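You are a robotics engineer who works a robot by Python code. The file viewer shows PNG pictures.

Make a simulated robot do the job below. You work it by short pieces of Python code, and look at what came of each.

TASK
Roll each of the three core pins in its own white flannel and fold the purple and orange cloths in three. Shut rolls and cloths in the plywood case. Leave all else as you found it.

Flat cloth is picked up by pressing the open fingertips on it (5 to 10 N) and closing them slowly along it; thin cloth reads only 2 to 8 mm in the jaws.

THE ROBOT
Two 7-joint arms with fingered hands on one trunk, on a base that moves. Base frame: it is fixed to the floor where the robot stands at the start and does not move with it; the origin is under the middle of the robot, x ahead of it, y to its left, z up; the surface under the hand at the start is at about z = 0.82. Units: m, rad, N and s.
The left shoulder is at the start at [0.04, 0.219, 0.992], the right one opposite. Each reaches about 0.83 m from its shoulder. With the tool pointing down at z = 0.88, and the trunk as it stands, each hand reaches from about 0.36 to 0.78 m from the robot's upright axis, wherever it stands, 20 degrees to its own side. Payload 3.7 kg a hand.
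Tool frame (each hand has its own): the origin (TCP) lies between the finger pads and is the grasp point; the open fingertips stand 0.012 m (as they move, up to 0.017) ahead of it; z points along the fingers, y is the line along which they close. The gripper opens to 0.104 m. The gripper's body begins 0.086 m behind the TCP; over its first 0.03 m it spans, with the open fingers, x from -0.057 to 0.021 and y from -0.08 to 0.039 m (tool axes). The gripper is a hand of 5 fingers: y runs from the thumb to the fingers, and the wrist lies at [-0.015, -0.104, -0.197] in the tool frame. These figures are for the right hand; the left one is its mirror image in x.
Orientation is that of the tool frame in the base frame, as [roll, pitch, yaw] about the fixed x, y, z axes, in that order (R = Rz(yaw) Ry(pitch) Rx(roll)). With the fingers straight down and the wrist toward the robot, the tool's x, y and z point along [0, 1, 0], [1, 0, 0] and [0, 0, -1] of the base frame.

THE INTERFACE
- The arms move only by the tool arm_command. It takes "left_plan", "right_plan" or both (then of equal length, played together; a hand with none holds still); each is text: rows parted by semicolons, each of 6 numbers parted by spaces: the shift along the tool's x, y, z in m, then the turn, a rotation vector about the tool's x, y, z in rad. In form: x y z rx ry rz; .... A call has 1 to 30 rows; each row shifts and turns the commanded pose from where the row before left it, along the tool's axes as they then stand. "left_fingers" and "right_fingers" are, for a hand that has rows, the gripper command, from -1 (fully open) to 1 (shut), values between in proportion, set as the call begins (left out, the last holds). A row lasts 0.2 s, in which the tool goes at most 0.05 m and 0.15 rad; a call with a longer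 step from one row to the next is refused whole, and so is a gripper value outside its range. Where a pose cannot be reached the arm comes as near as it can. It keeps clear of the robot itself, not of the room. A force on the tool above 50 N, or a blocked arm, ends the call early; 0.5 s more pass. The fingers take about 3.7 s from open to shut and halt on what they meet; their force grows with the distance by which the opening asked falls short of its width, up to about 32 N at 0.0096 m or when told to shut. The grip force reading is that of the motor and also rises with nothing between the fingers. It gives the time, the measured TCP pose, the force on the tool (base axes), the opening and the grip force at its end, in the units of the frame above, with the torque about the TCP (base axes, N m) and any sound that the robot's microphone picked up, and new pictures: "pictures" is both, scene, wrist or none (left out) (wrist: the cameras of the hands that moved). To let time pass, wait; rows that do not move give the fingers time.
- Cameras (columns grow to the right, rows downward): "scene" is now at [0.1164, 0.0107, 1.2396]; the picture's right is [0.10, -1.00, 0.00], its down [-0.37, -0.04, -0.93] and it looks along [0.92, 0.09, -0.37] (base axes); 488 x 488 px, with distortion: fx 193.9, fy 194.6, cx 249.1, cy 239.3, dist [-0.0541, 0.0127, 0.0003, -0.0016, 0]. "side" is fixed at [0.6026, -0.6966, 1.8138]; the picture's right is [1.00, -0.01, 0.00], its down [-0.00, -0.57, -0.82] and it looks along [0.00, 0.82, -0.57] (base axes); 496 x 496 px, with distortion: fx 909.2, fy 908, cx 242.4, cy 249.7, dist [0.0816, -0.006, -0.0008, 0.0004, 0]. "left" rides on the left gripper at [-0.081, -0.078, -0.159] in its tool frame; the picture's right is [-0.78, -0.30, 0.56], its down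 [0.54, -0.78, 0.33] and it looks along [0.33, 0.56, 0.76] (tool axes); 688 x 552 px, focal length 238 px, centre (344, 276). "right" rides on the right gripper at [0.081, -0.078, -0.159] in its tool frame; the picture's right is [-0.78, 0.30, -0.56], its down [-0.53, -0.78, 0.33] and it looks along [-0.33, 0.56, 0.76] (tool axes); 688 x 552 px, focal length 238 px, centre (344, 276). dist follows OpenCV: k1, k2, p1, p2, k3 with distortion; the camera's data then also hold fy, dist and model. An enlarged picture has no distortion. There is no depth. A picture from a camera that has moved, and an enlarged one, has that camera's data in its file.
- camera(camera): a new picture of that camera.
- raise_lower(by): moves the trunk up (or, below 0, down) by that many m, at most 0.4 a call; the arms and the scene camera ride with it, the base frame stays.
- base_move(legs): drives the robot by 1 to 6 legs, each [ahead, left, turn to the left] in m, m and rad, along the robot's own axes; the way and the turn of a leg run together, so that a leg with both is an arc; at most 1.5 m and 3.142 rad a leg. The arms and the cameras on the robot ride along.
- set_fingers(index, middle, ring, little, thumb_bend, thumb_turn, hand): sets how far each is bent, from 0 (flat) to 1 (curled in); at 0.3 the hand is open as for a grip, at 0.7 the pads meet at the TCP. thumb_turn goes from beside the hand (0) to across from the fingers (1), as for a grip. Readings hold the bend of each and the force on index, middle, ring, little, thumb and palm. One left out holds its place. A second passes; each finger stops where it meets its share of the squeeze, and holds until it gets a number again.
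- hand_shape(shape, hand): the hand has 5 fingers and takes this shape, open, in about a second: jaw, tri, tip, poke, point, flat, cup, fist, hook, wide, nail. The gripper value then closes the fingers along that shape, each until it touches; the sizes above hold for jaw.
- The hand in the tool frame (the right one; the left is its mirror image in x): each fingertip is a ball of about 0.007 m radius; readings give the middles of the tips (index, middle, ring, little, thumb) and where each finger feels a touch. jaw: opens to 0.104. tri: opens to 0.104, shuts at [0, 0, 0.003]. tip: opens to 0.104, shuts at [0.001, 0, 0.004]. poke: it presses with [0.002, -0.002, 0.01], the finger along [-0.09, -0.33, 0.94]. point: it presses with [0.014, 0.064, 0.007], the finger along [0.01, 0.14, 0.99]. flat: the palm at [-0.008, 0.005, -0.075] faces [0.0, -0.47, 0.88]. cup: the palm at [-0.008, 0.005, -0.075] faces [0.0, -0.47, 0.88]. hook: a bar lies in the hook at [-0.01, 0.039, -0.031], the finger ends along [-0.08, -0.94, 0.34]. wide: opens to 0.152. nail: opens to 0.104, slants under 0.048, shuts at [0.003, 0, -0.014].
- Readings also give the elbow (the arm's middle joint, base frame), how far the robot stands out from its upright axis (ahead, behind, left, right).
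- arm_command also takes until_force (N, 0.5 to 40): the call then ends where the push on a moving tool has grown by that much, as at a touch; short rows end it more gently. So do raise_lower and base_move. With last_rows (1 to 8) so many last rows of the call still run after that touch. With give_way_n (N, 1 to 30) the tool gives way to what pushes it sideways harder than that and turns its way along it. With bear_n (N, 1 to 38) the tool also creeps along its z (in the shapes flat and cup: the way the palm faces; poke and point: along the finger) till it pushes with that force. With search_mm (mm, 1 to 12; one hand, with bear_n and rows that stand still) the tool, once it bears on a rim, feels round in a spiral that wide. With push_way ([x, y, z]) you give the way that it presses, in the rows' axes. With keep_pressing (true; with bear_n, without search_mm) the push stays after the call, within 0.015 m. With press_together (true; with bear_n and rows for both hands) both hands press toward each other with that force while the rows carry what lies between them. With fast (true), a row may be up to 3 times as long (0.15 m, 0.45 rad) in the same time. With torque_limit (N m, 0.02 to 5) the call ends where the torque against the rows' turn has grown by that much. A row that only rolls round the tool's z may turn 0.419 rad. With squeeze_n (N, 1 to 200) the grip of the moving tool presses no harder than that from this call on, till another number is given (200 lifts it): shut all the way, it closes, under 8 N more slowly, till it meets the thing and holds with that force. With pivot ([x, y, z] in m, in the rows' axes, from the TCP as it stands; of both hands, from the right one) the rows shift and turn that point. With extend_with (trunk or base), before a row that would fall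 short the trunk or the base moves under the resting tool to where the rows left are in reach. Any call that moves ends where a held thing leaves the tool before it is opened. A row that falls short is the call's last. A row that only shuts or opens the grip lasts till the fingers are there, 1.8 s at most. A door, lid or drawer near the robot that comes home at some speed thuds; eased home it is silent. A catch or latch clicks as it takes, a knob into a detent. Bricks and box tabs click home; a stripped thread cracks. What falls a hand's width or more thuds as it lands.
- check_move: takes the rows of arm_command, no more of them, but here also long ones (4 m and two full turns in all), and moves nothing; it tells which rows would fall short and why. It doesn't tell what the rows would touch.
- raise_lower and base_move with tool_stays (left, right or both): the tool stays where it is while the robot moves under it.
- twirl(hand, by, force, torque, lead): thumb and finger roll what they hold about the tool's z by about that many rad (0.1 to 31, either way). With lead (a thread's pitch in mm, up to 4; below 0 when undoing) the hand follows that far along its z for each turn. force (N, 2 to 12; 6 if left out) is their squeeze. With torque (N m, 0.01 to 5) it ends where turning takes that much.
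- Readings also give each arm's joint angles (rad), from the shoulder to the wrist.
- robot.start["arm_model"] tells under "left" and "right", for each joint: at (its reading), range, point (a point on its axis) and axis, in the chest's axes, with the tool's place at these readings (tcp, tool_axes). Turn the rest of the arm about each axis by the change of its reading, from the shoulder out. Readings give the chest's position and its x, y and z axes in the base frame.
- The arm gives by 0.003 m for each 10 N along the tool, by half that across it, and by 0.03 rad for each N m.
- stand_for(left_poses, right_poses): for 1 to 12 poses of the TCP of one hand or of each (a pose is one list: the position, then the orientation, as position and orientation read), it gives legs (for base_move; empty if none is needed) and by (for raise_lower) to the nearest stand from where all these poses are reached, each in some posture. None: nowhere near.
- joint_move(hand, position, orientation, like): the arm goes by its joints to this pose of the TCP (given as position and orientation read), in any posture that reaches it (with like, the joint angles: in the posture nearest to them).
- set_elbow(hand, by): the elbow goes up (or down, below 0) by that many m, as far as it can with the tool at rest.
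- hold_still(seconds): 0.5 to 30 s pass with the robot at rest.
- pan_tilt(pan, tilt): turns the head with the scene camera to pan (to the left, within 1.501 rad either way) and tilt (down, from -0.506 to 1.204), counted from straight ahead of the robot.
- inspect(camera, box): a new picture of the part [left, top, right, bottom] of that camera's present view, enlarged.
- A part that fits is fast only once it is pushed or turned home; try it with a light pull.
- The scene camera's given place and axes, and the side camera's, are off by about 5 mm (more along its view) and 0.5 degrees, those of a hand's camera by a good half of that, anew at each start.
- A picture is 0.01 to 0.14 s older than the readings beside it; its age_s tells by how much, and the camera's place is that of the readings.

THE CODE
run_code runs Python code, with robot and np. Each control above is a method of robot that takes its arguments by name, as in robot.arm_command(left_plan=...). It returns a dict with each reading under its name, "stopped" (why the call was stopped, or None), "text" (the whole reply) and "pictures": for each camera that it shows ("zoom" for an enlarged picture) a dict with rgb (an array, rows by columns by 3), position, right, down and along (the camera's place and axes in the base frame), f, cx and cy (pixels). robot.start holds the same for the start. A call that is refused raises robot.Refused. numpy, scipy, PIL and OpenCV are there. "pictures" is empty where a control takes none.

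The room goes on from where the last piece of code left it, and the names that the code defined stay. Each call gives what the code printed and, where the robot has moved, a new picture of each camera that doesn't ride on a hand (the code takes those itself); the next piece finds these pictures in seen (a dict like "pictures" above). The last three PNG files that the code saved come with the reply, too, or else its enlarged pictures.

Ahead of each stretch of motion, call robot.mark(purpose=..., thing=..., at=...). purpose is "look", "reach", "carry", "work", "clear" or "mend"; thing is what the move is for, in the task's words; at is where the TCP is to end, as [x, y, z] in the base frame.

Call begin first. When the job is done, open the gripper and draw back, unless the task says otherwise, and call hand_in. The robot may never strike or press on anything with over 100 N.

Request:
begin()

```text
The code runs in /workdir/runs/start0.
t: 0.0
left_position: [0.405, 0.2656, 1.2504]
left_orientation: [-3.14, -0.005, 1.565]
left_ft_force: [0.0, 0.0, 0.0]
left_moment: [0.0, 0.0, 0.0]
left_grip_width: 0.1036
left_grasp_force: 0.0
left_shape: jaw
left_bend: [0.3, 0.3, 0.3, 0.3, 0.3, 0.97]
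left_finger forces: [0.0, 0.0, 0.0, 0.0, 0.0, 0.0]
left_fingertips: [[-0.0057, 0.0581, 0.0024], [0.0108, 0.0595, 0.0039], [0.0281, 0.0599, 0.0], [0.0426, 0.0578, -0.0192], [0.0001, -0.0591, 0.0014]]
left_joint angles: [-0.398, 2.475, 1.349, 1.18, 1.909, -1.831, 0.503]
left_elbow: [0.1461, 0.3999, 1.2311]
right_position: [0.4256, -0.0151, 1.2266]
right_orientation: [-3.138, 0.004, 1.578]
right_ft_force: [0.0, 0.0, 0.0]
right_moment: [0.0, 0.0, 0.0]
right_grip_width: 0.1036
right_grasp_force: 0.1
right_shape: jaw
right_bend: [0.3, 0.3, 0.3, 0.3, 0.3, 0.97]
right_finger forces: [0.1, 0.0, 0.0, 0.0, 0.0, 0.0]
right_fingertips: [[0.0059, 0.0584, 0.0033], [-0.0111, 0.0584, 0.0033], [-0.0277, 0.0585, 0.0002], [-0.043, 0.0567, -0.0182], [0.0001, -0.0593, 0.0018]]
right_joint angles: [2.604, 0.148, -1.646, 1.04, -1.227, 1.749, -2.239]
right_elbow: [0.203, -0.246, 1.263]
trunk travel left (down, up): [-0.229, 0.243]
robot x, y, heading: [-0.001, -0.001, -0.004]
stands out: [0.5, 0.43, 0.47, 0.32]
chest position: [0.0006, 0.0013, 0.991]
chest axes: [[1.0, 0.0, -0.0006], [0.0, 1.0, -0.0012], [0.0006, 0.0012, 1.0]]
head pan, tilt: [0.096, 0.38]
at 0 s; pictures: scene, side
```

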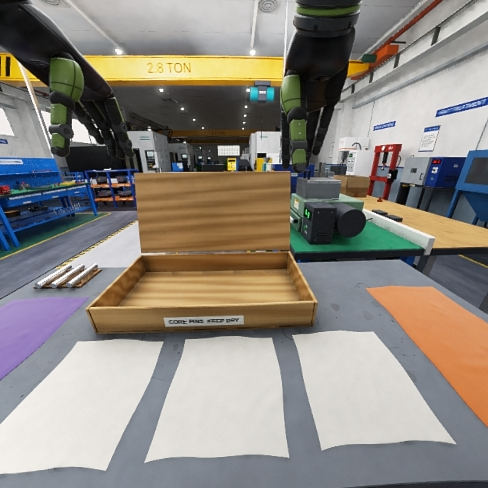

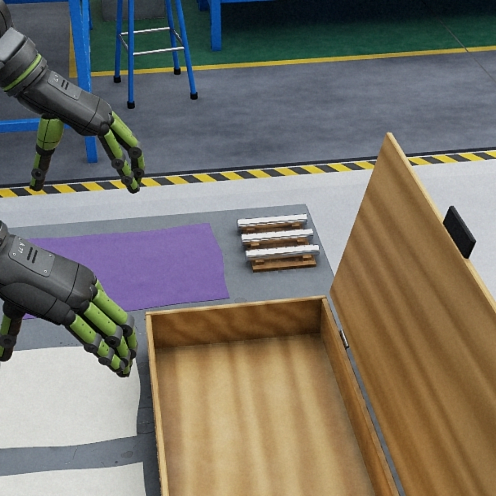

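```python
import cv2
from PIL import Image
print(robot.start.keys())
for k,v in robot.start['pictures'].items():
    print(k,{a:(b if a!='rgb' else b.shape) for a,b in v.items()})
print(robot.start['arm_model'])
r=robot.inspect(camera='side',box=[220,190,340,290])
r=robot.inspect(camera='scene',box=[0,160,330,490])
r=robot.inspect(camera='scene',box=[160,160,488,488])
print({a:(b if a!='rgb' else b.shape) for a,b in r['pictures']['zoom'].items()})
```

```text
dict_keys(['stopped', 'text', 't', 'left_position', 'left_orientation', 'left_ft_force', 'left_moment', 'left_grip_width', 'left_grasp_force', 'left_shape', 'left_bend', 'left_finger forces', 'left_fingertips', 'left_joint angles', 'left_elbow', 'right_position', 'right_orientation', 'right_ft_force', 'right_moment', 'right_grip_width', 'right_grasp_force', 'right_shape', 'right_bend', 'right_finger forces', 'right_fingertips', 'right_joint angles', 'right_elbow', 'trunk travel left (down, up)', 'robot x, y, heading', 'stands out', 'chest position', 'chest axes', 'head pan, tilt', 'pictures', 'arm_model'])
scene {'position': array([0.1164, 0.0107, 1.2396]), 'right': array([ 0.0958, -0.9954,  0.0011]), 'down': array([-0.3706, -0.0367, -0.9281]), 'along': array([ 0.9239,  0.0885, -0.3724]), 'f': 193.9, 'cx': 249.1, 'cy': 239.3, 'fy': 194.6, 'dist': array([-0.0541,  0.0127,  0.0003, -0.0016,  0.    ]), 'model': 'radial', 'age_s': 0.046, 'rgb': (488, 488, 3)}
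right {'position': array([0.3467, 0.0659, 1.3873]), 'right': array([ 0.3013, -0.7729,  0.5584]), 'down': array([-0.7752, -0.5396, -0.3287]), 'along': array([ 0.5554, -0.3338, -0.7617]), 'f': 238.3, 'cx': 344.0, 'cy': 276.0, 'age_s': 0.045, 'rgb': (552, 688, 3)}
left {'position': array([0.3264, 0.1847, 1.4095]), 'right': array([-0.3025, -0.7706, -0.5609]), 'down': array([-0.7734,  0.5424, -0.3281]), 'along': array([ 0.5571,  0.3346, -0.76  ]), 'f': 238.3, 'cx': 344.0, 'cy': 276.0, 'age_s': 0.022, 'rgb': (552, 688, 3)}
side {'position': array([ 0.6026, -0.6966,  1.8138]), 'right': array([ 1.    , -0.0059,  0.    ]), 'down': array([-0.0034, -0.567 , -0.8237]), 'along': array([ 0.0049,  0.8237, -0.5671]), 'f': 909.2, 'cx': 242.4, 'cy': 249.7, 'fy': 908.0, 'dist': array([ 0.0816, -0.006 , -0.0008,  0.0004,  0.    ]), 'model': 'radial', 'age_s': 0.09, 'rgb': (496, 496, 3)}
{'left': {'at': [-0.39881, 2.47558, 1.34949, 1.17914, 1.90904, -1.83068, 0.50231], 'range': [[-1.15192, 2.96706], [-0.40143, 2.56563], [-2.56563, 2.56563], [0.03491, 2.51327], [-2.86234, 2.86234], [-2.00713, 2.00713], [-3.00197, 3.00197]], 'point': [[0.0394, 0.1495, 0.0008], [0.0394, 0.218, 0.0009], [0.0684, 0.2767, 0.0699], [0.1449, 0.3984, 0.2404], [0.1958, 0.3712, 0.3168], [0.2993, 0.2768, 0.4584], [0.3324, 0.277, 0.4144]], 'axis': [[0.0, -1.0, -0.0012], [0.9218, 0.0004, -0.3878], [-0.3049, -0.617, -0.7255], [0.8466, 0.1732, -0.5032], [-0.5195, 0.474, -0.7109], [-0.3898, -0.8719, -0.2965], [-0.6014, -0.0029, 0.799]], 'slides': [False, False, False, False, False, False, False], 'tcp': [0.4035, 0.2628, 0.2609], 'tool_axes': [[0.0058, 1.0, 0.0079], [1.0, -0.0058, -0.0006], [-0.0005, 0.0079, -1.0]]}, 'right': {'at': [2.60386, 0.14888, -1.64497, 1.04039, -1.22697, 1.74952, -2.23943], 'range': [[-1.15192, 2.96706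], [-0.40143, 2.56563], [-2.56563, 2.56563], [0.03491, 2.51327], [-2.86234, 2.86234], [-2.00713, 2.00713], [-3.00197, 3.00197]], 'point': [[0.0394, -0.1518, 0.0004], [0.0394, -0.2203, 0.0004], [0.0876, -0.2345, 0.0812], [0.2027, -0.2479, 0.2716], [0.2453, -0.1878, 0.3329], [0.3202, -0.0335, 0.434], [0.3532, -0.0334, 0.39]], 'axis': [[0.0, -1.0, -0.0012], [0.8592, 0.0006, -0.5117], [0.506, -0.1493, 0.8495], [-0.8512, 0.0727, 0.5198], [0.3762, 0.7751, 0.5077], [-0.6314, 0.6154, -0.4717], [0.6004, 0.0031, -0.7997]], 'slides': [False, False, False, False, False, False, False], 'tcp': [0.4242, -0.018, 0.2366], 'tool_axes': [[-0.0064, 1.0, -0.0009], [1.0, 0.0064, -0.0018], [-0.0018, -0.0009, -1.0]]}}
Traceback (most recent call last):
  File "code1", line 9, in <module>
    r=robot.inspect(camera='scene',box=[0,160,330,490])
Refused: 490 is not a number from 0 to 488
at 0 s; pictures: 002_zoom.png
```

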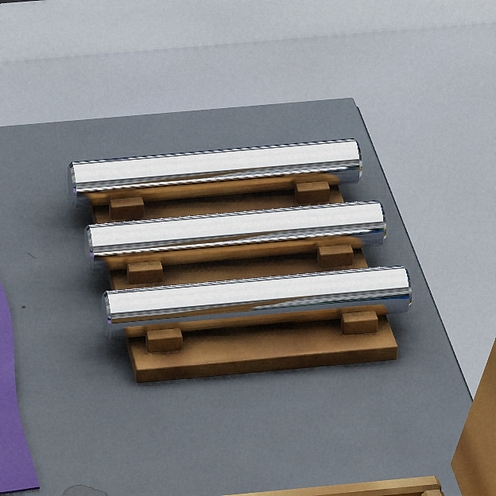

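```python
def save(p,name,scale=1):
    im=Image.fromarray(p['rgb'])
    if scale!=1: im=im.resize((int(im.width*scale),int(im.height*scale)),Image.LANCZOS)
    im.save(name)
S0=robot.start['pictures']
save(S0['left'],'l0.png',1.5);save(S0['right'],'r0.png',1.5);save(S0['scene'],'s0.png',2)
```

```text
at 0 s; pictures: l0.png, r0.png, s0.png
```

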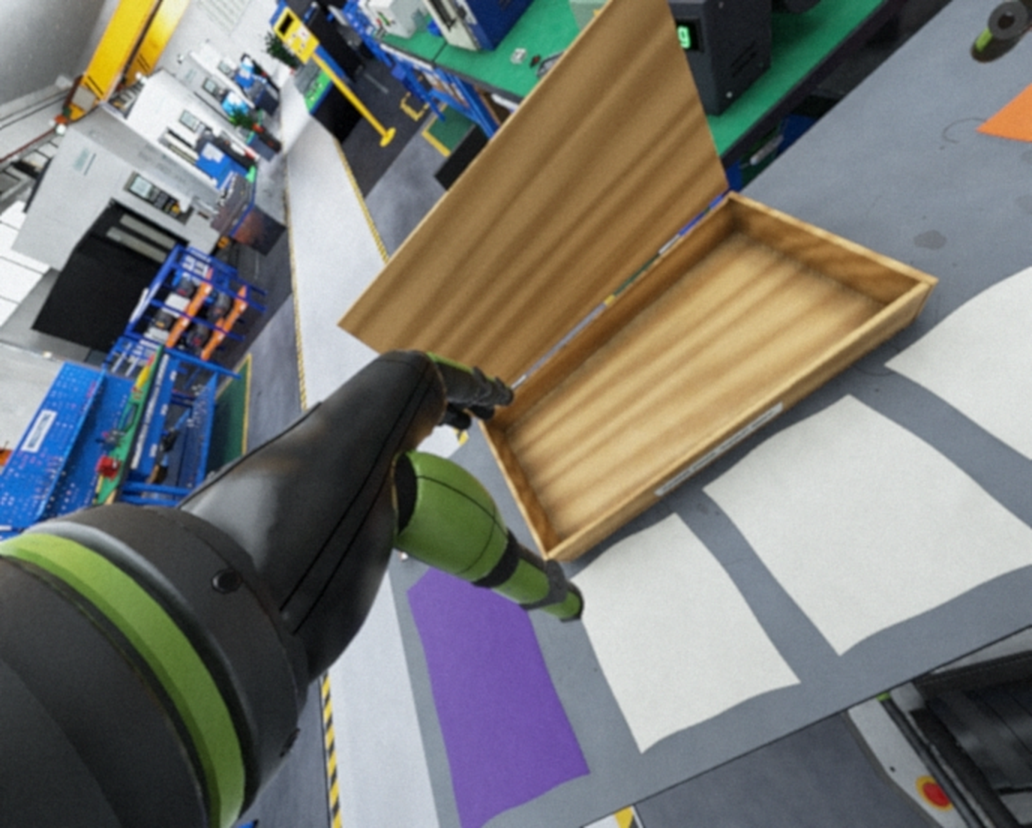

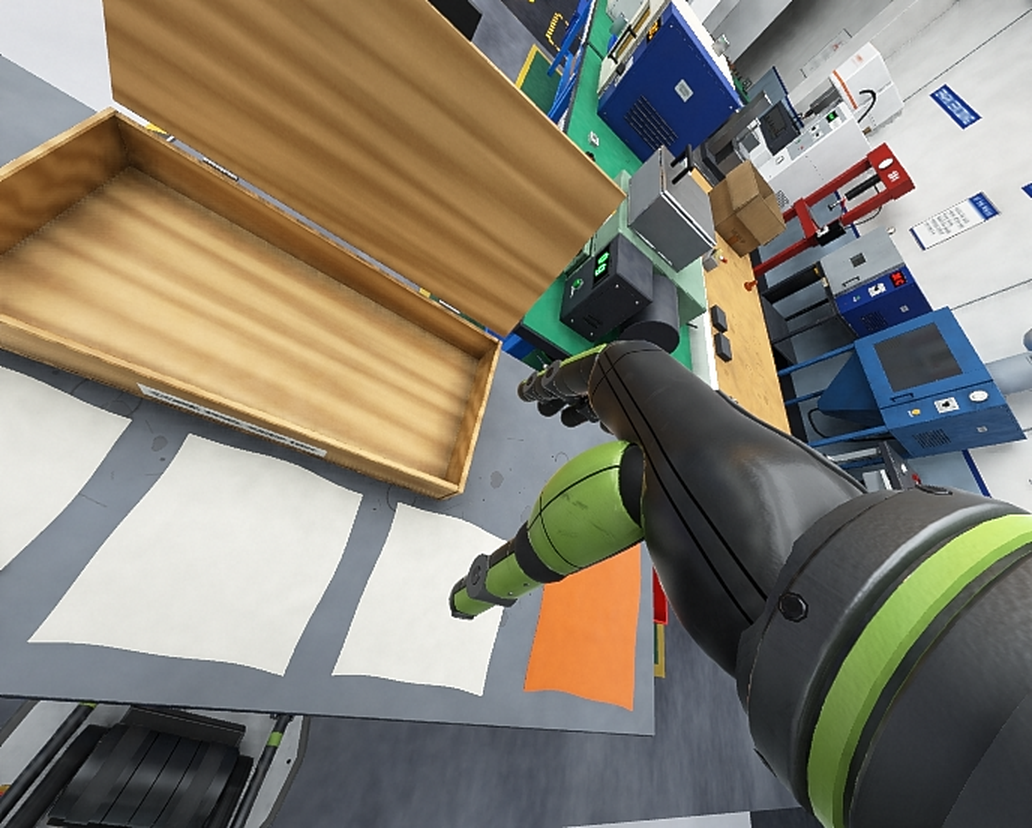

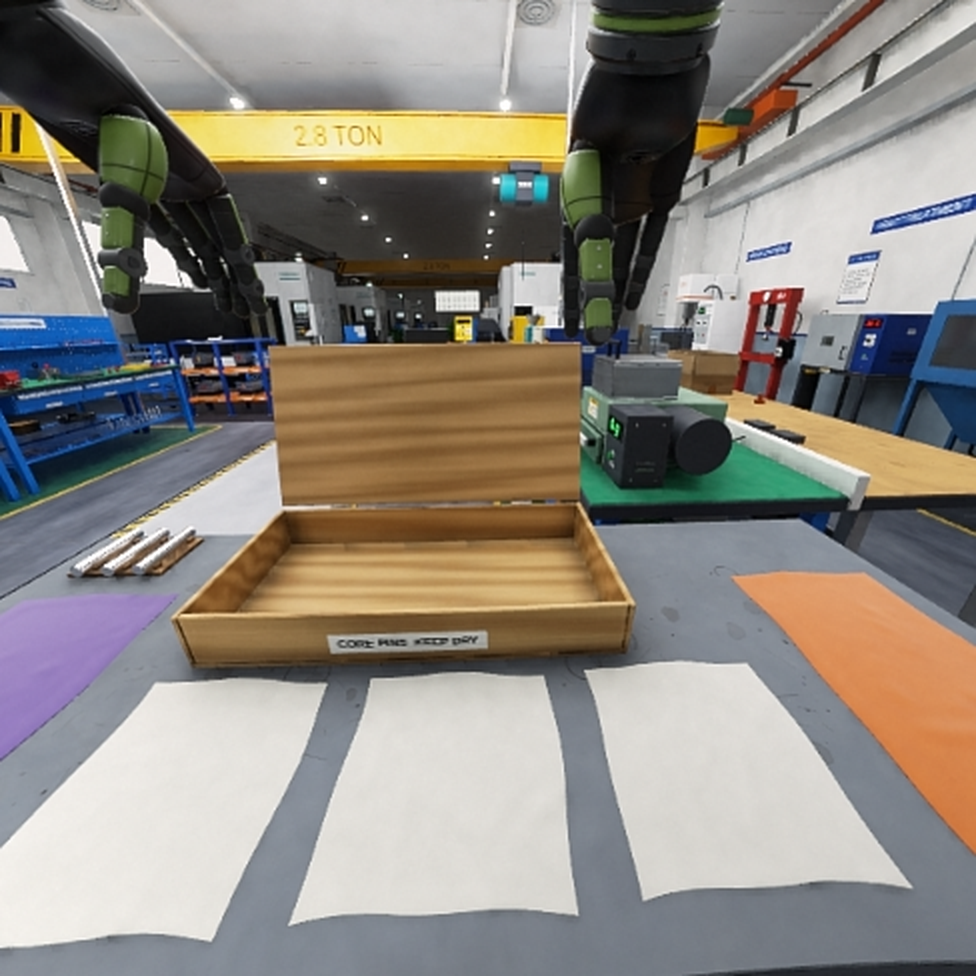

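```python
from scipy.spatial.transform import Rotation as Rot
def K(p): return np.array([[p['f'],0,p['cx']],[0,p.get('fy',p['f']),p['cy']],[0,0,1.]])
def ray(p,u,v):
    d=p.get('dist',None)
    if d is not None:
        q=cv2.undistortPointsIter(np.array([[[u,v]]],float),K(p),np.array(d),None,None,(3,100,1e-9))[0,0]
    else: q=np.array([(u-p['cx'])/p['f'],(v-p['cy'])/p.get('fy',p['f'])])
    r=np.array(p['right'])*q[0]+np.array(p['down'])*q[1]+np.array(p['along'])
    return np.array(p['position']),r/np.linalg.norm(r)
def onz(p,u,v,z=0.82):
    o,r=ray(p,u,v); return o+r*(z-o[2])/r[2]
def proj(p,P):
    P=np.atleast_2d(P)-p['position']
    z=P@p['along']; x=P@p['right']/z; y=P@p['down']/z
    d=p.get('dist',None)
    if d is not None:
        r2=x*x+y*y; k=1+d[0]*r2+d[1]*r2*r2+d[4]*r2**3
        x,y=x*k+2*d[2]*x*y+d[3]*(r2+2*x*x), y*k+d[2]*(r2+2*y*y)+2*d[3]*x*y
    u=x*p['f']+p['cx']; v=y*p.get('fy',p['f'])+p['cy']
    u[z<=0.01]=-1e4
    return np.stack([u,v],-1)
def tri(*obs):
    A=np.zeros((3,3));b=np.zeros(3);R=[]
    for p,u,v in obs:
        o,r=ray(p,u,v);M=np.eye(3)-np.outer(r,r);A+=M;b+=M@o;R.append((o,M))
    X=np.linalg.solve(A,b)
    return X.round(4),[round(float(np.linalg.norm(M@(X-o))),4) for o,M in R]
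def top(p,name,xr=(0.2,0.95),yr=(-0.7,0.85),z=0.82,res=0.0013,grid=0.05):
    xs=np.arange(xr[1],xr[0],-res);ys=np.arange(yr[1],yr[0],-res)
    X,Y=np.meshgrid(xs,ys,indexing='ij')
    uv=proj(p,np.stack([X.ravel(),Y.ravel(),np.full(X.size,z)],-1)).reshape(*X.shape,2).astype(np.float32)
    im=cv2.remap(p['rgb'],uv[...,0],uv[...,1],cv2.INTER_CUBIC)
    raw=im.copy()
    if grid:
        ov=im.copy()
        for x in np.arange(np.ceil(xr[0]/grid)*grid,xr[1],grid):
            i=int(round((xr[1]-x)/res));cv2.line(ov,(0,i),(im.shape[1],i),(0,255,255),1)
        for y in np.arange(np.ceil(yr[0]/grid)*grid,yr[1],grid):
            j=int(round((yr[1]-y)/res));cv2.line(ov,(j,0),(j,im.shape[0]),(0,255,255),1)
        im=cv2.addWeighted(im,0.7,ov,0.3,0)
        for x in np.arange(np.ceil(xr[0]/grid)*grid,xr[1],grid):
            i=int(round((xr[1]-x)/res));cv2.putText(im,'%.2f'%x,(0,i),0,0.4,(255,0,0),1)
        for y in np.arange(np.ceil(yr[0]/grid)*grid,yr[1],grid):
            j=int(round((yr[1]-y)/res));cv2.putText(im,'%.2f'%y,(j-14,12),0,0.35,(255,0,0),1)
    if name: Image.fromarray(im).save(name)
    return raw
top(S0['scene'],'ts.png');top(S0['left'],'tl.png');top(S0['right'],'tr.png')
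sc,L,R_,sd=S0['scene'],S0['left'],S0['right'],S0['side']
print('mid flannel near L',tri((sc,289/2,925/2),(L,838/1.5,655/1.5),(R_,28/1.5,641/1.5)))
print('mid flannel far R',tri((sc,544/2,676/2),(L,849/1.5,395/1.5),(R_,361/1.5,494/1.5)))
print('mid flannel far L',tri((sc,370/2,679/2),(L,704/1.5,489/1.5),(R_,189/1.5,434/1.5)))
print('box front R top',tri((sc,635/2,603/2),(L,936/1.5,279/1.5),(R_,462/1.5,491/1.5)))
print('box front L top',tri((sc,172/2,617/2),(L,549/1.5,559/1.5),(sd,146,312)))
print('box back L top',tri((sc,281/2,506/2),(R_,111/1.5,108/1.5),(sd,326,296)))
print('box back R top',tri((sc,581/2,503/2),(R_,501/1.5,341/1.5),(L,730/1.5,192/1.5)))
print('lid L top',tri((sc,271/2,346/2),(L,338/1.5,324/1.5),(sd,388,132)))
print('lid R top',tri((sc,580/2,343/2),(R_,626/1.5,196/1.5)))
```

```text
mid flannel near L (array([0.2333, 0.1866, 0.8179]), [0.0046, 0.0012, 0.0038])
mid flannel far R (array([ 0.4749, -0.0048,  0.8286]), [0.0088, 0.0031, 0.009])
mid flannel far L (array([0.4487, 0.208 , 0.8301]), [0.0047, 0.0014, 0.0057])
box front R top (array([ 0.5207, -0.1152,  0.9121]), [0.0094, 0.0045, 0.0091])
box front L top (array([0.4483, 0.4506, 0.901 ]), [0.0037, 0.0074, 0.0064])
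box back L top (array([0.7421, 0.5   , 0.9032]), [0.0095, 0.0128, 0.0079])
box back R top (array([ 0.8049, -0.0724,  0.9155]), [0.0121, 0.0129, 0.0032])
lid L top (array([0.8203, 0.5018, 1.1983]), [0.0061, 0.0061, 0.0028])
lid R top (array([ 0.8838, -0.0594,  1.2038]), [0.0096, 0.0096])
at 0 s; pictures: ts.png, tl.png, tr.png
```

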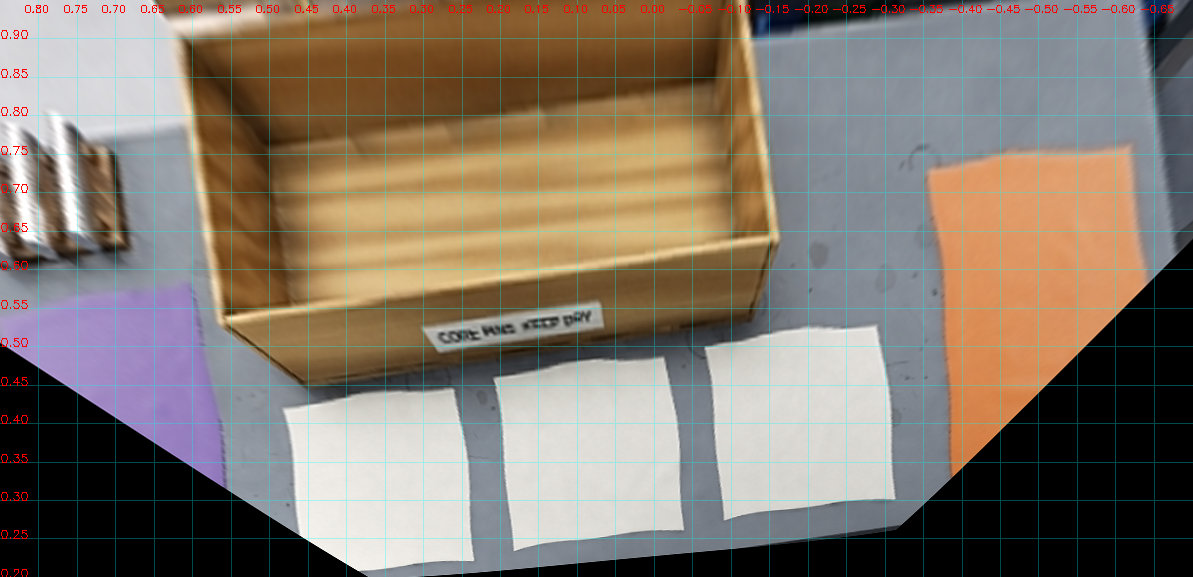

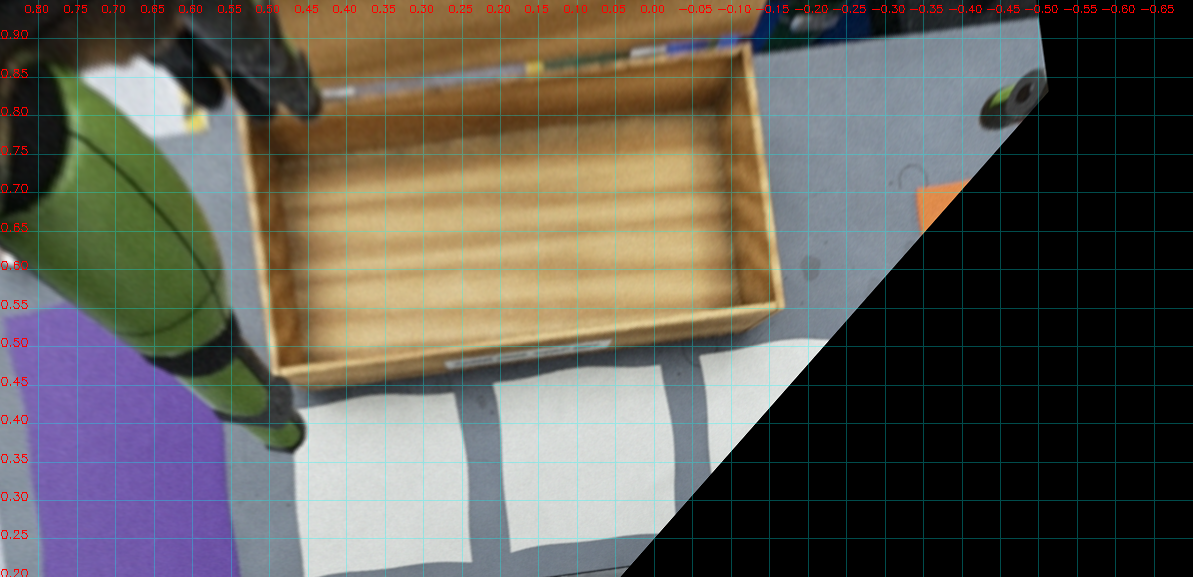

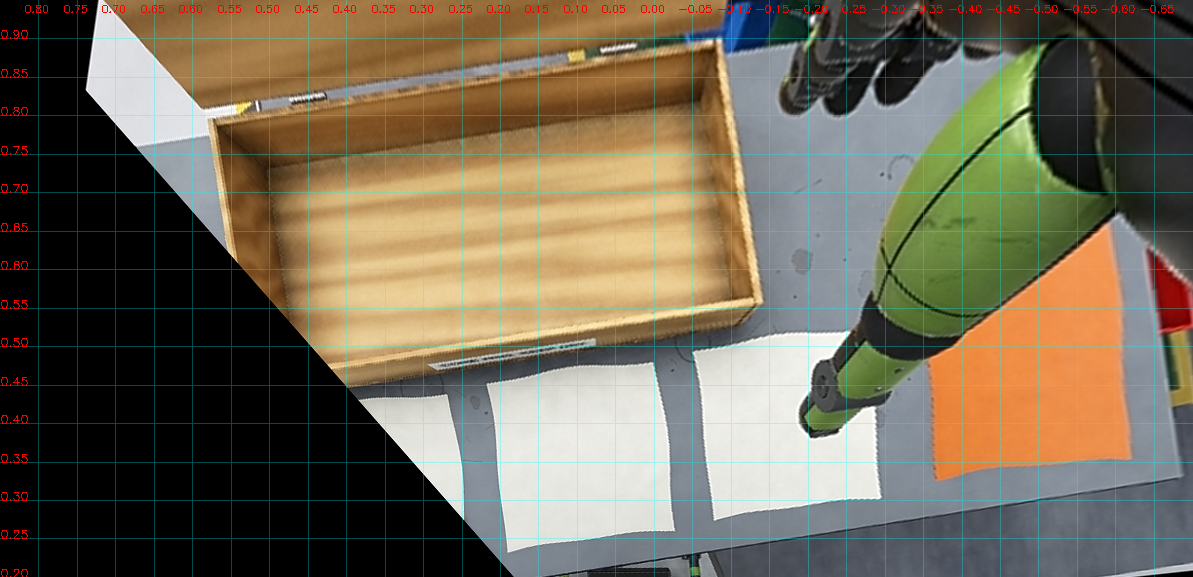

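```python
top(S0['side'],'tsd.png',xr=(0.2,0.95),yr=(0,1.0),res=0.001)
za=robot.inspect(camera='side',box=[370,120,496,290])['pictures']['zoom']
zb=robot.inspect(camera='scene',box=[20,235,120,315])['pictures']['zoom']
save(za,'za.png',1.5);save(zb,'zb.png',1.5)
print(zb['rgb'].shape,za['rgb'].shape)
```

```text
(488, 488, 3) (496, 496, 3)
at 0 s; pictures: tsd.png, za.png, zb.png
```

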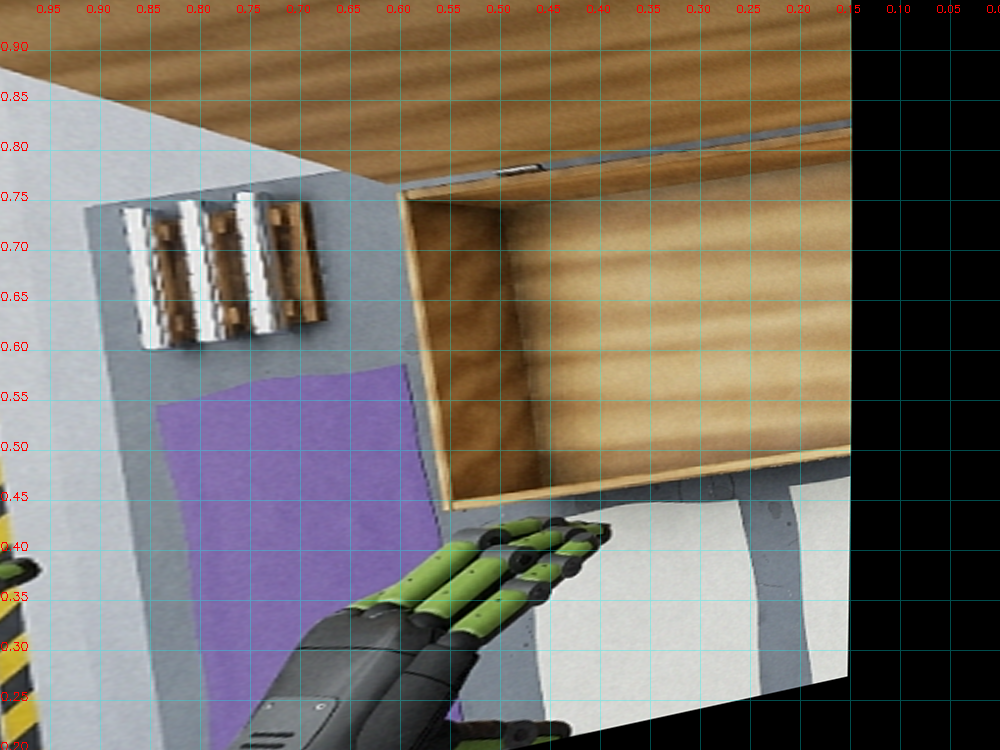

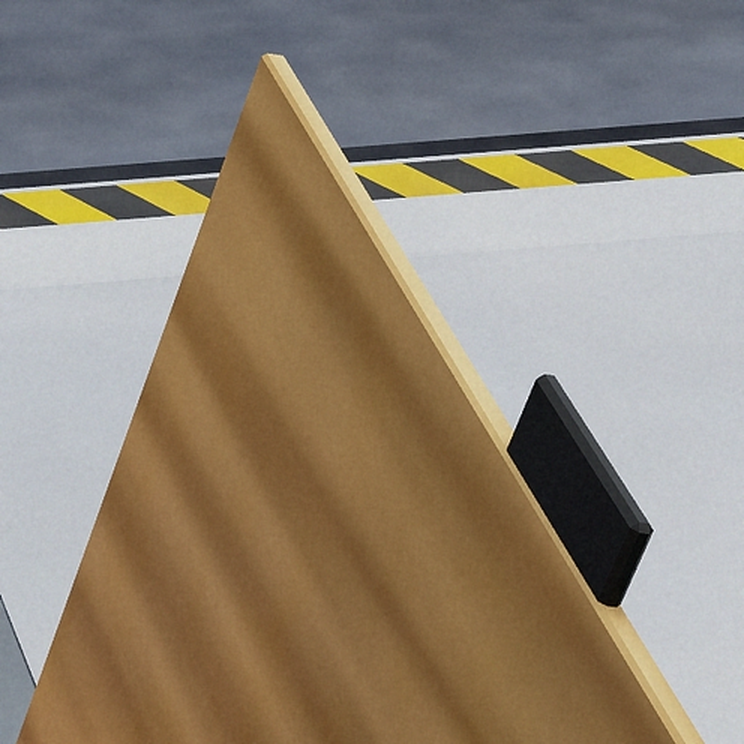

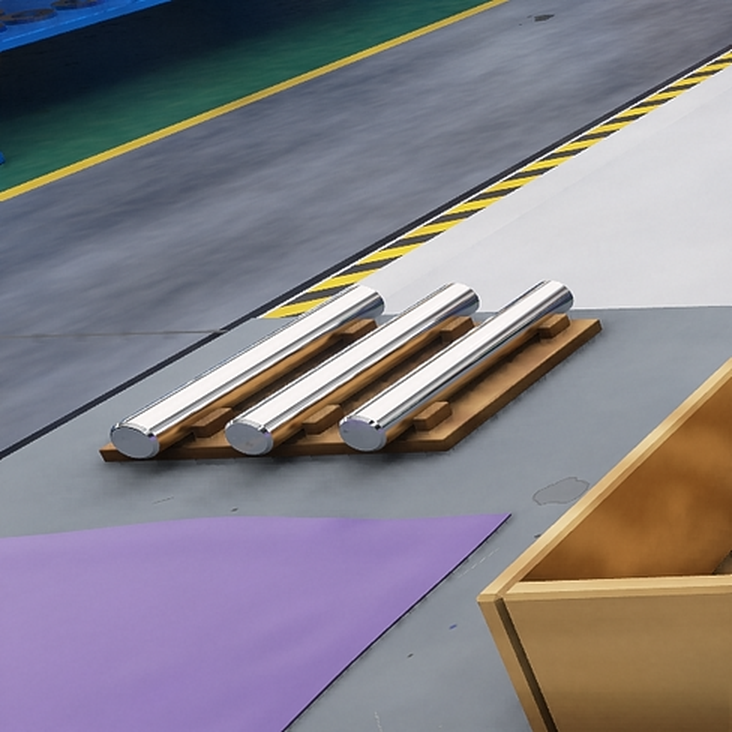

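```python
z1=robot.inspect(camera='scene',box=[140,400,228,488])['pictures']['zoom']
z2=robot.inspect(camera='side',box=[60,340,180,460])['pictures']['zoom']
z3=robot.inspect(camera='side',box=[230,195,330,295])['pictures']['zoom']
save(z1,'z1.png',1.5);save(z2,'z2.png',1.5);save(z3,'z3.png',2)
```

```text
at 0 s; pictures: z1.png, z2.png, z3.png
```

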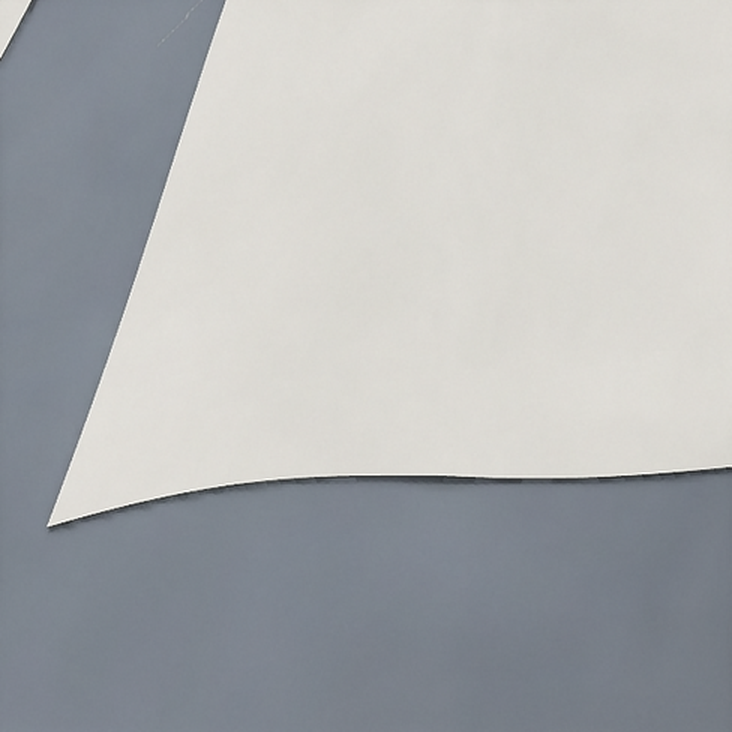

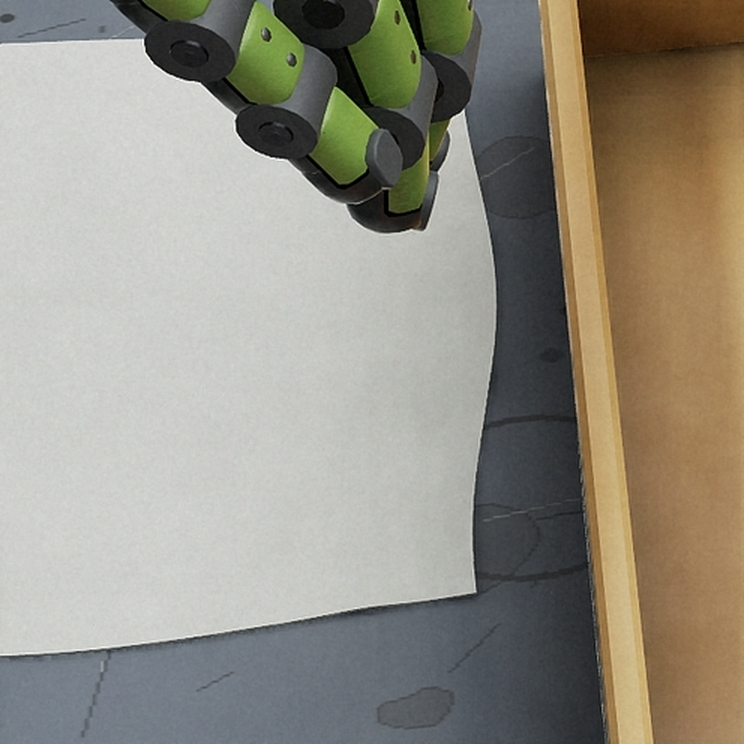

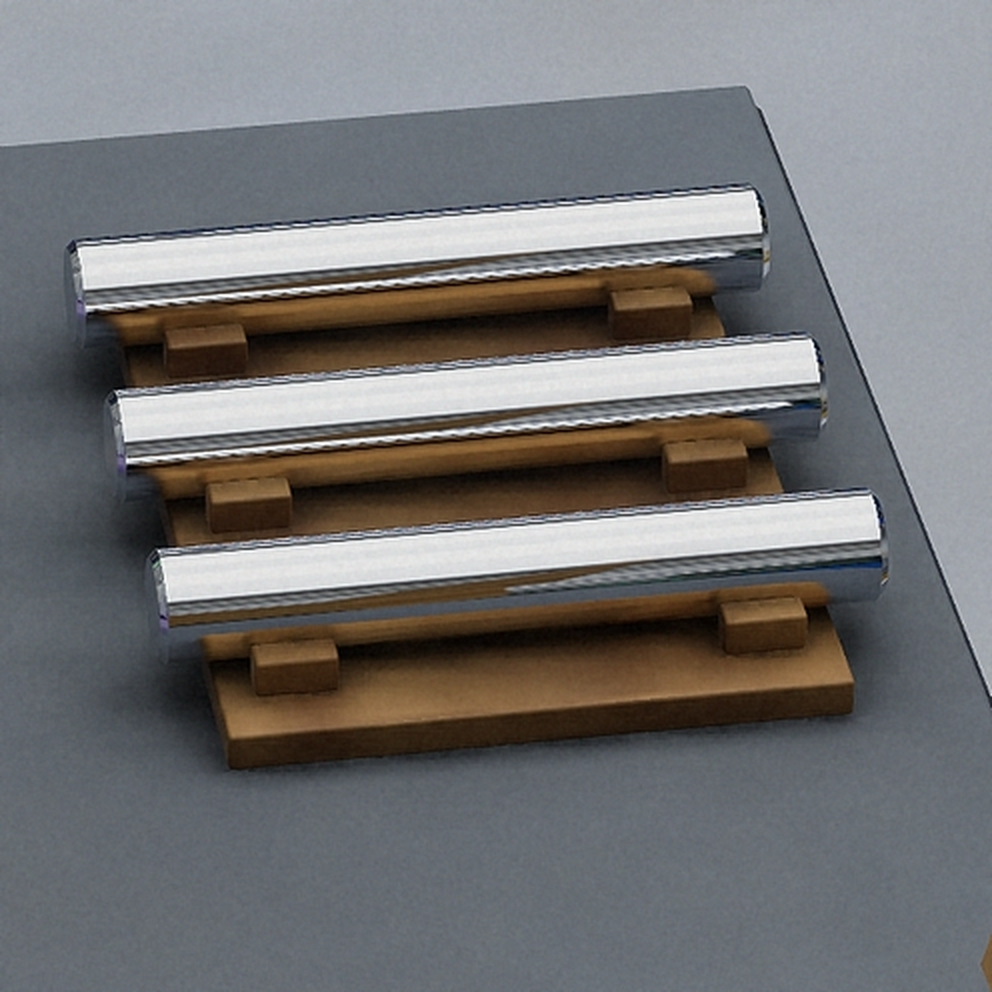

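```python
TH=0.13
Rb=Rot.from_euler('z',TH).as_matrix()
def B(P): return (Rb.T@np.array(P,float))
def W(P): return Rb@np.array(P,float)
for nm,a,b,c in [('p3',(76,295),(765,236),(133,440)),('p2',(116,447),(824,387),(249,437)),('p1',(158,607),(886,543),(363,433))]:
    A=onz(z3,a[0]/2,a[1]/2,0.839);Bq=onz(z3,b[0]/2,b[1]/2,0.839)
    print(nm,B(A).round(4),B(Bq).round(4),np.linalg.norm(A-Bq),tri((z3,a[0]/2,a[1]/2),(zb,c[0]/1.5,c[1]/1.5)))
o,r1=ray(z3,500/2,519/2);o,r2=ray(z3,500/2,634/2)
print('dia',np.linalg.norm(r1-r2)*np.linalg.norm(onz(z3,250,288,0.839)-o))
print('rack thickness', onz(z3,853/2,683/2,0.828),onz(z3,853/2,712/2,0.82))
print('table corner',B(onz(z3,748/2,87/2)),B(onz(z3,990/2,695/2)),B(onz(z3,0,146/2)))
AM=robot.start['arm_model']
def fk(side,q,full=False):
    m=AM[side];R=np.eye(3);t=np.zeros(3);pts=[];axs=[]
    for i in range(7):
        p=np.array(m['point'][i]);a=np.array(m['axis'][i]);a=a/np.linalg.norm(a)
        pts.append(R@p+t);axs.append(R@a)
        Ri=Rot.from_rotvec(a*(q[i]-m['at'][i])).as_matrix()
        t=R@(p-Ri@p)+t;R=R@Ri
    P=R@np.array(m['tcp'])+t;Rt=R@np.array(m['tool_axes']).T
    return (P,Rt,np.array(pts),np.array(axs)) if full else (P,Rt)
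for s in ['left','right']:
    P,Rt,pts,axs=fk(s,AM[s]['at'],True)
    print(s,((pts-P)@Rt).round(3),(axs@Rt).round(3))
    print(np.linalg.norm(np.diff(pts,axis=0),axis=1))
print(robot.stand_for(left_poses=[[*W([0.772,0.736,0.84]),np.pi,0,TH],[*W([0.772,0.626,0.84]),np.pi,0,TH],[*W([0.37,0.43,0.84]),np.pi,0,TH]])['text'])
```

```text
p3 [0.7015 0.721  0.839 ] [0.8414 0.7239 0.839 ] 0.1399132205045603 (array([0.6015, 0.8236, 0.8309]), [0.0029, 0.0029])
p2 [0.7021 0.6664 0.839 ] [0.8422 0.6684 0.839 ] 0.1401439921668168 (array([0.6094, 0.7671, 0.8314]), [0.0023, 0.0023])
p1 [0.7026 0.6117 0.839 ] [0.8432 0.614  0.839 ] 0.14059395586984677 (array([0.6172, 0.7105, 0.8324]), [0.002, 0.002])
dia 0.021824507286867127
rack thickness [0.74846783 0.6875246  0.828     ] [0.74896362 0.68929273 0.82      ]
table corner [0.85556856 0.81047889 0.82      ] [0.85888826 0.58829976 0.82      ] [0.69707079 0.80860161 0.82      ]
left [[-0.117 -0.363  0.259]
 [-0.049 -0.364  0.26 ]
 [ 0.01  -0.335  0.191]
 [ 0.134 -0.259  0.022]
 [ 0.108 -0.208 -0.055]
 [ 0.015 -0.104 -0.197]
 [ 0.015 -0.071 -0.153]] [[-1.     0.006 -0.007]
 [ 0.003  0.922  0.387]
 [-0.624 -0.301  0.721]
 [ 0.174  0.846  0.504]
 [ 0.465 -0.522  0.715]
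 [-0.876 -0.385  0.29 ]
 [-0.    -0.602 -0.799]]
[0.06850007 0.09511935 0.22300984 0.09574764 0.19918376 0.05506042]
right [[-0.131 -0.385  0.237]
 [-0.2   -0.386  0.237]
 [-0.214 -0.338  0.156]
 [-0.229 -0.223 -0.034]
 [-0.169 -0.18  -0.096]
 [-0.015 -0.104 -0.197]
 [-0.015 -0.071 -0.153]] [[-1.    -0.006  0.002]
 [-0.004  0.86   0.51 ]
 [-0.153  0.504 -0.85 ]
 [ 0.078 -0.852 -0.518]
 [ 0.772  0.38  -0.509]
 [ 0.62  -0.627  0.472]
 [-0.     0.602  0.799]]
[0.0685     0.09514999 0.2228895  0.09583559 0.19909724 0.05500009]
legs: [[0.075, 1.125, 0.0], [0.0, 0.0, -1.571]]
by: 0.0
at 0 s; pictures: scene, side
```

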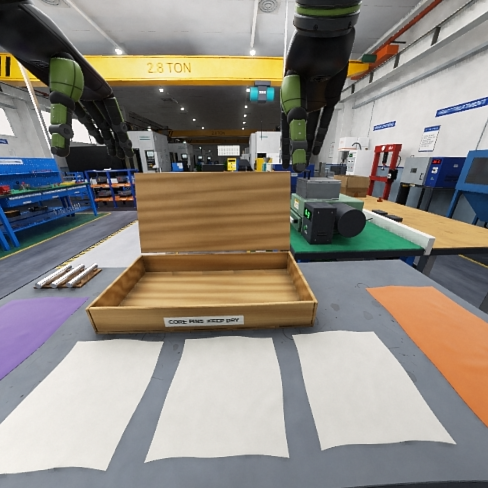

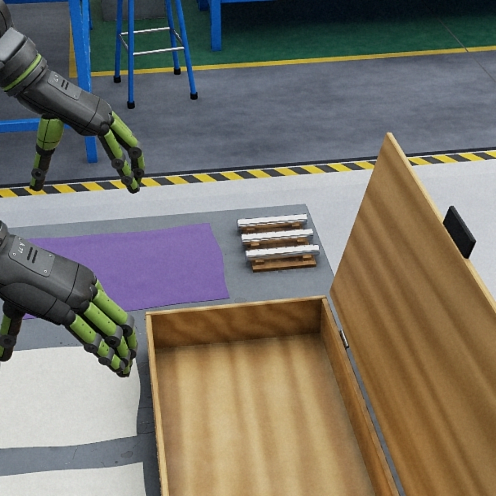

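```python
TH=0.145
Rb=Rot.from_euler('z',TH).as_matrix()
robot.mark(purpose='look',thing='the bench, its legs and the cloths',at=[0.405,0.266,1.25])
r=robot.pan_tilt(pan=0.6,tilt=0.95)
ST=r
sc2=r['pictures']['scene'];save(sc2,'s.png',2)
```

```text
at 1 s; pictures: scene, side, s.png
```

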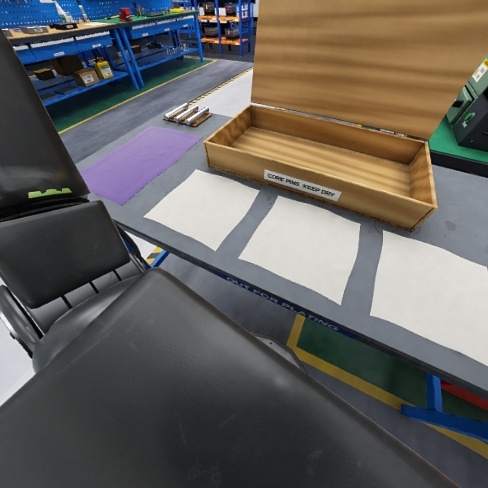

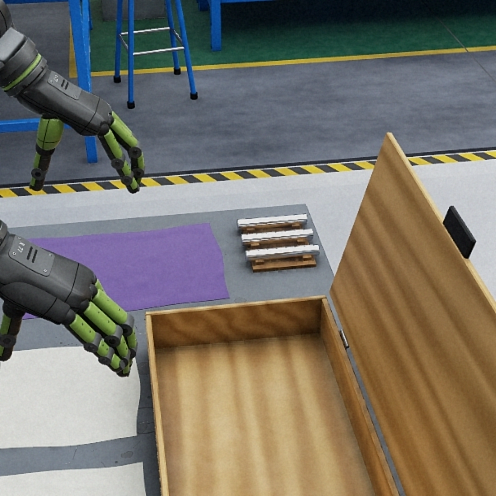

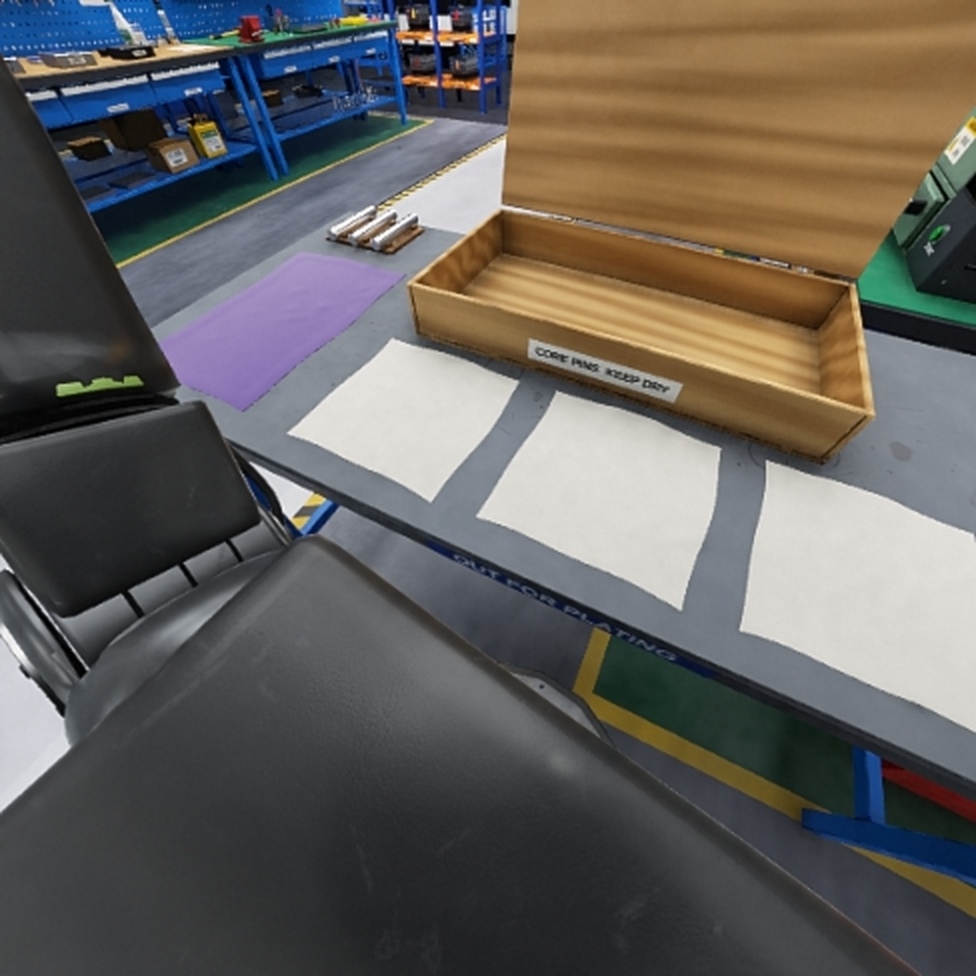

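```python
print(ST['text'])
for nm,(a,b),z in [('R foot near',(806,810),0.04),('R foot near low',(803,826),0.0),('R foot leg',(868,820),0.04),('R foot far',(975,845),0.04),('L foot',(310,532),0.03),('L foot2',(332,505),0.03),('base',(545,680),0.25),('base2',(605,730),0.25)]:
    print(nm,B(onz(sc2,a/2,b/2,z)).round(3))
top(sc2,'t0.png',xr=(-0.3,0.9),yr=(-0.8,1.0),z=0.03,res=0.002,grid=0.1)
top(S0['left'],'t1.png',xr=(-0.3,0.9),yr=(-0.8,1.0),z=0.22,res=0.002,grid=0.1)
top(S0['right'],'t2.png',xr=(-0.3,0.9),yr=(-0.8,1.0),z=0.22,res=0.002,grid=0.1)
```

```text
t: 1.4
left_position: [0.4047, 0.266, 1.2503]
left_orientation: [-3.14, -0.005, 1.565]
left_ft_force: [0.1, 0.0, 0.1]
left_moment: [0.01, 0.03, 0.0]
left_grip_width: 0.1036
left_grasp_force: 0.1
left_shape: jaw
left_bend: [0.3, 0.3, 0.3, 0.3, 0.3, 0.97]
left_finger forces: [0.0, 0.0, 0.0, 0.1, 0.0, 0.1]
left_fingertips: [[-0.0057, 0.0581, 0.0024], [0.0108, 0.0595, 0.0039], [0.0281, 0.0599, 0.0], [0.0426, 0.0578, -0.0192], [0.0001, -0.0591, 0.0014]]
left_joint angles: [-0.398, 2.475, 1.349, 1.18, 1.909, -1.831, 0.503]
left_elbow: [0.1449, 0.4, 1.2309]
right_position: [0.4254, -0.0147, 1.2268]
right_orientation: [-3.138, 0.005, 1.578]
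right_ft_force: [0.0, -0.1, 0.1]
right_moment: [0.01, 0.0, 0.01]
right_grip_width: 0.1036
right_grasp_force: 0.0
right_shape: jaw
right_bend: [0.3, 0.3, 0.3, 0.3, 0.3, 0.97]
right_finger forces: [0.0, 0.1, 0.0, 0.1, 0.1, 0.0]
right_fingertips: [[0.0059, 0.0584, 0.0033], [-0.0111, 0.0584, 0.0033], [-0.0277, 0.0585, 0.0002], [-0.043, 0.0567, -0.0182], [0.0001, -0.0593, 0.0018]]
right_joint angles: [2.604, 0.147, -1.644, 1.038, -1.227, 1.751, -2.241]
right_elbow: [0.203, -0.246, 1.263]
trunk travel left (down, up): [-0.229, 0.243]
robot x, y, heading: [-0.001, -0.001, -0.004]
stands out: [0.5, 0.43, 0.47, 0.32]
chest position: [0.0005, 0.0014, 0.991]
chest axes: [[1.0, 0.0, -0.0006], [0.0, 1.0, -0.0012], [0.0006, 0.0012, 1.0]]
head pan, tilt: [0.6, 0.949]
R foot near [ 0.291 -0.677  0.04 ]
R foot near low [ 0.263 -0.696  0.   ]
R foot leg [ 0.334 -0.81   0.04 ]
R foot far [ 0.394 -1.023  0.04 ]
L foot [0.353 0.869 0.03 ]
L foot2 [0.471 0.872 0.03 ]
base [ 0.25  -0.005  0.25 ]
base2 [ 0.216 -0.154  0.25 ]
at 1 s; pictures: t0.png, t1.png, t2.png
```

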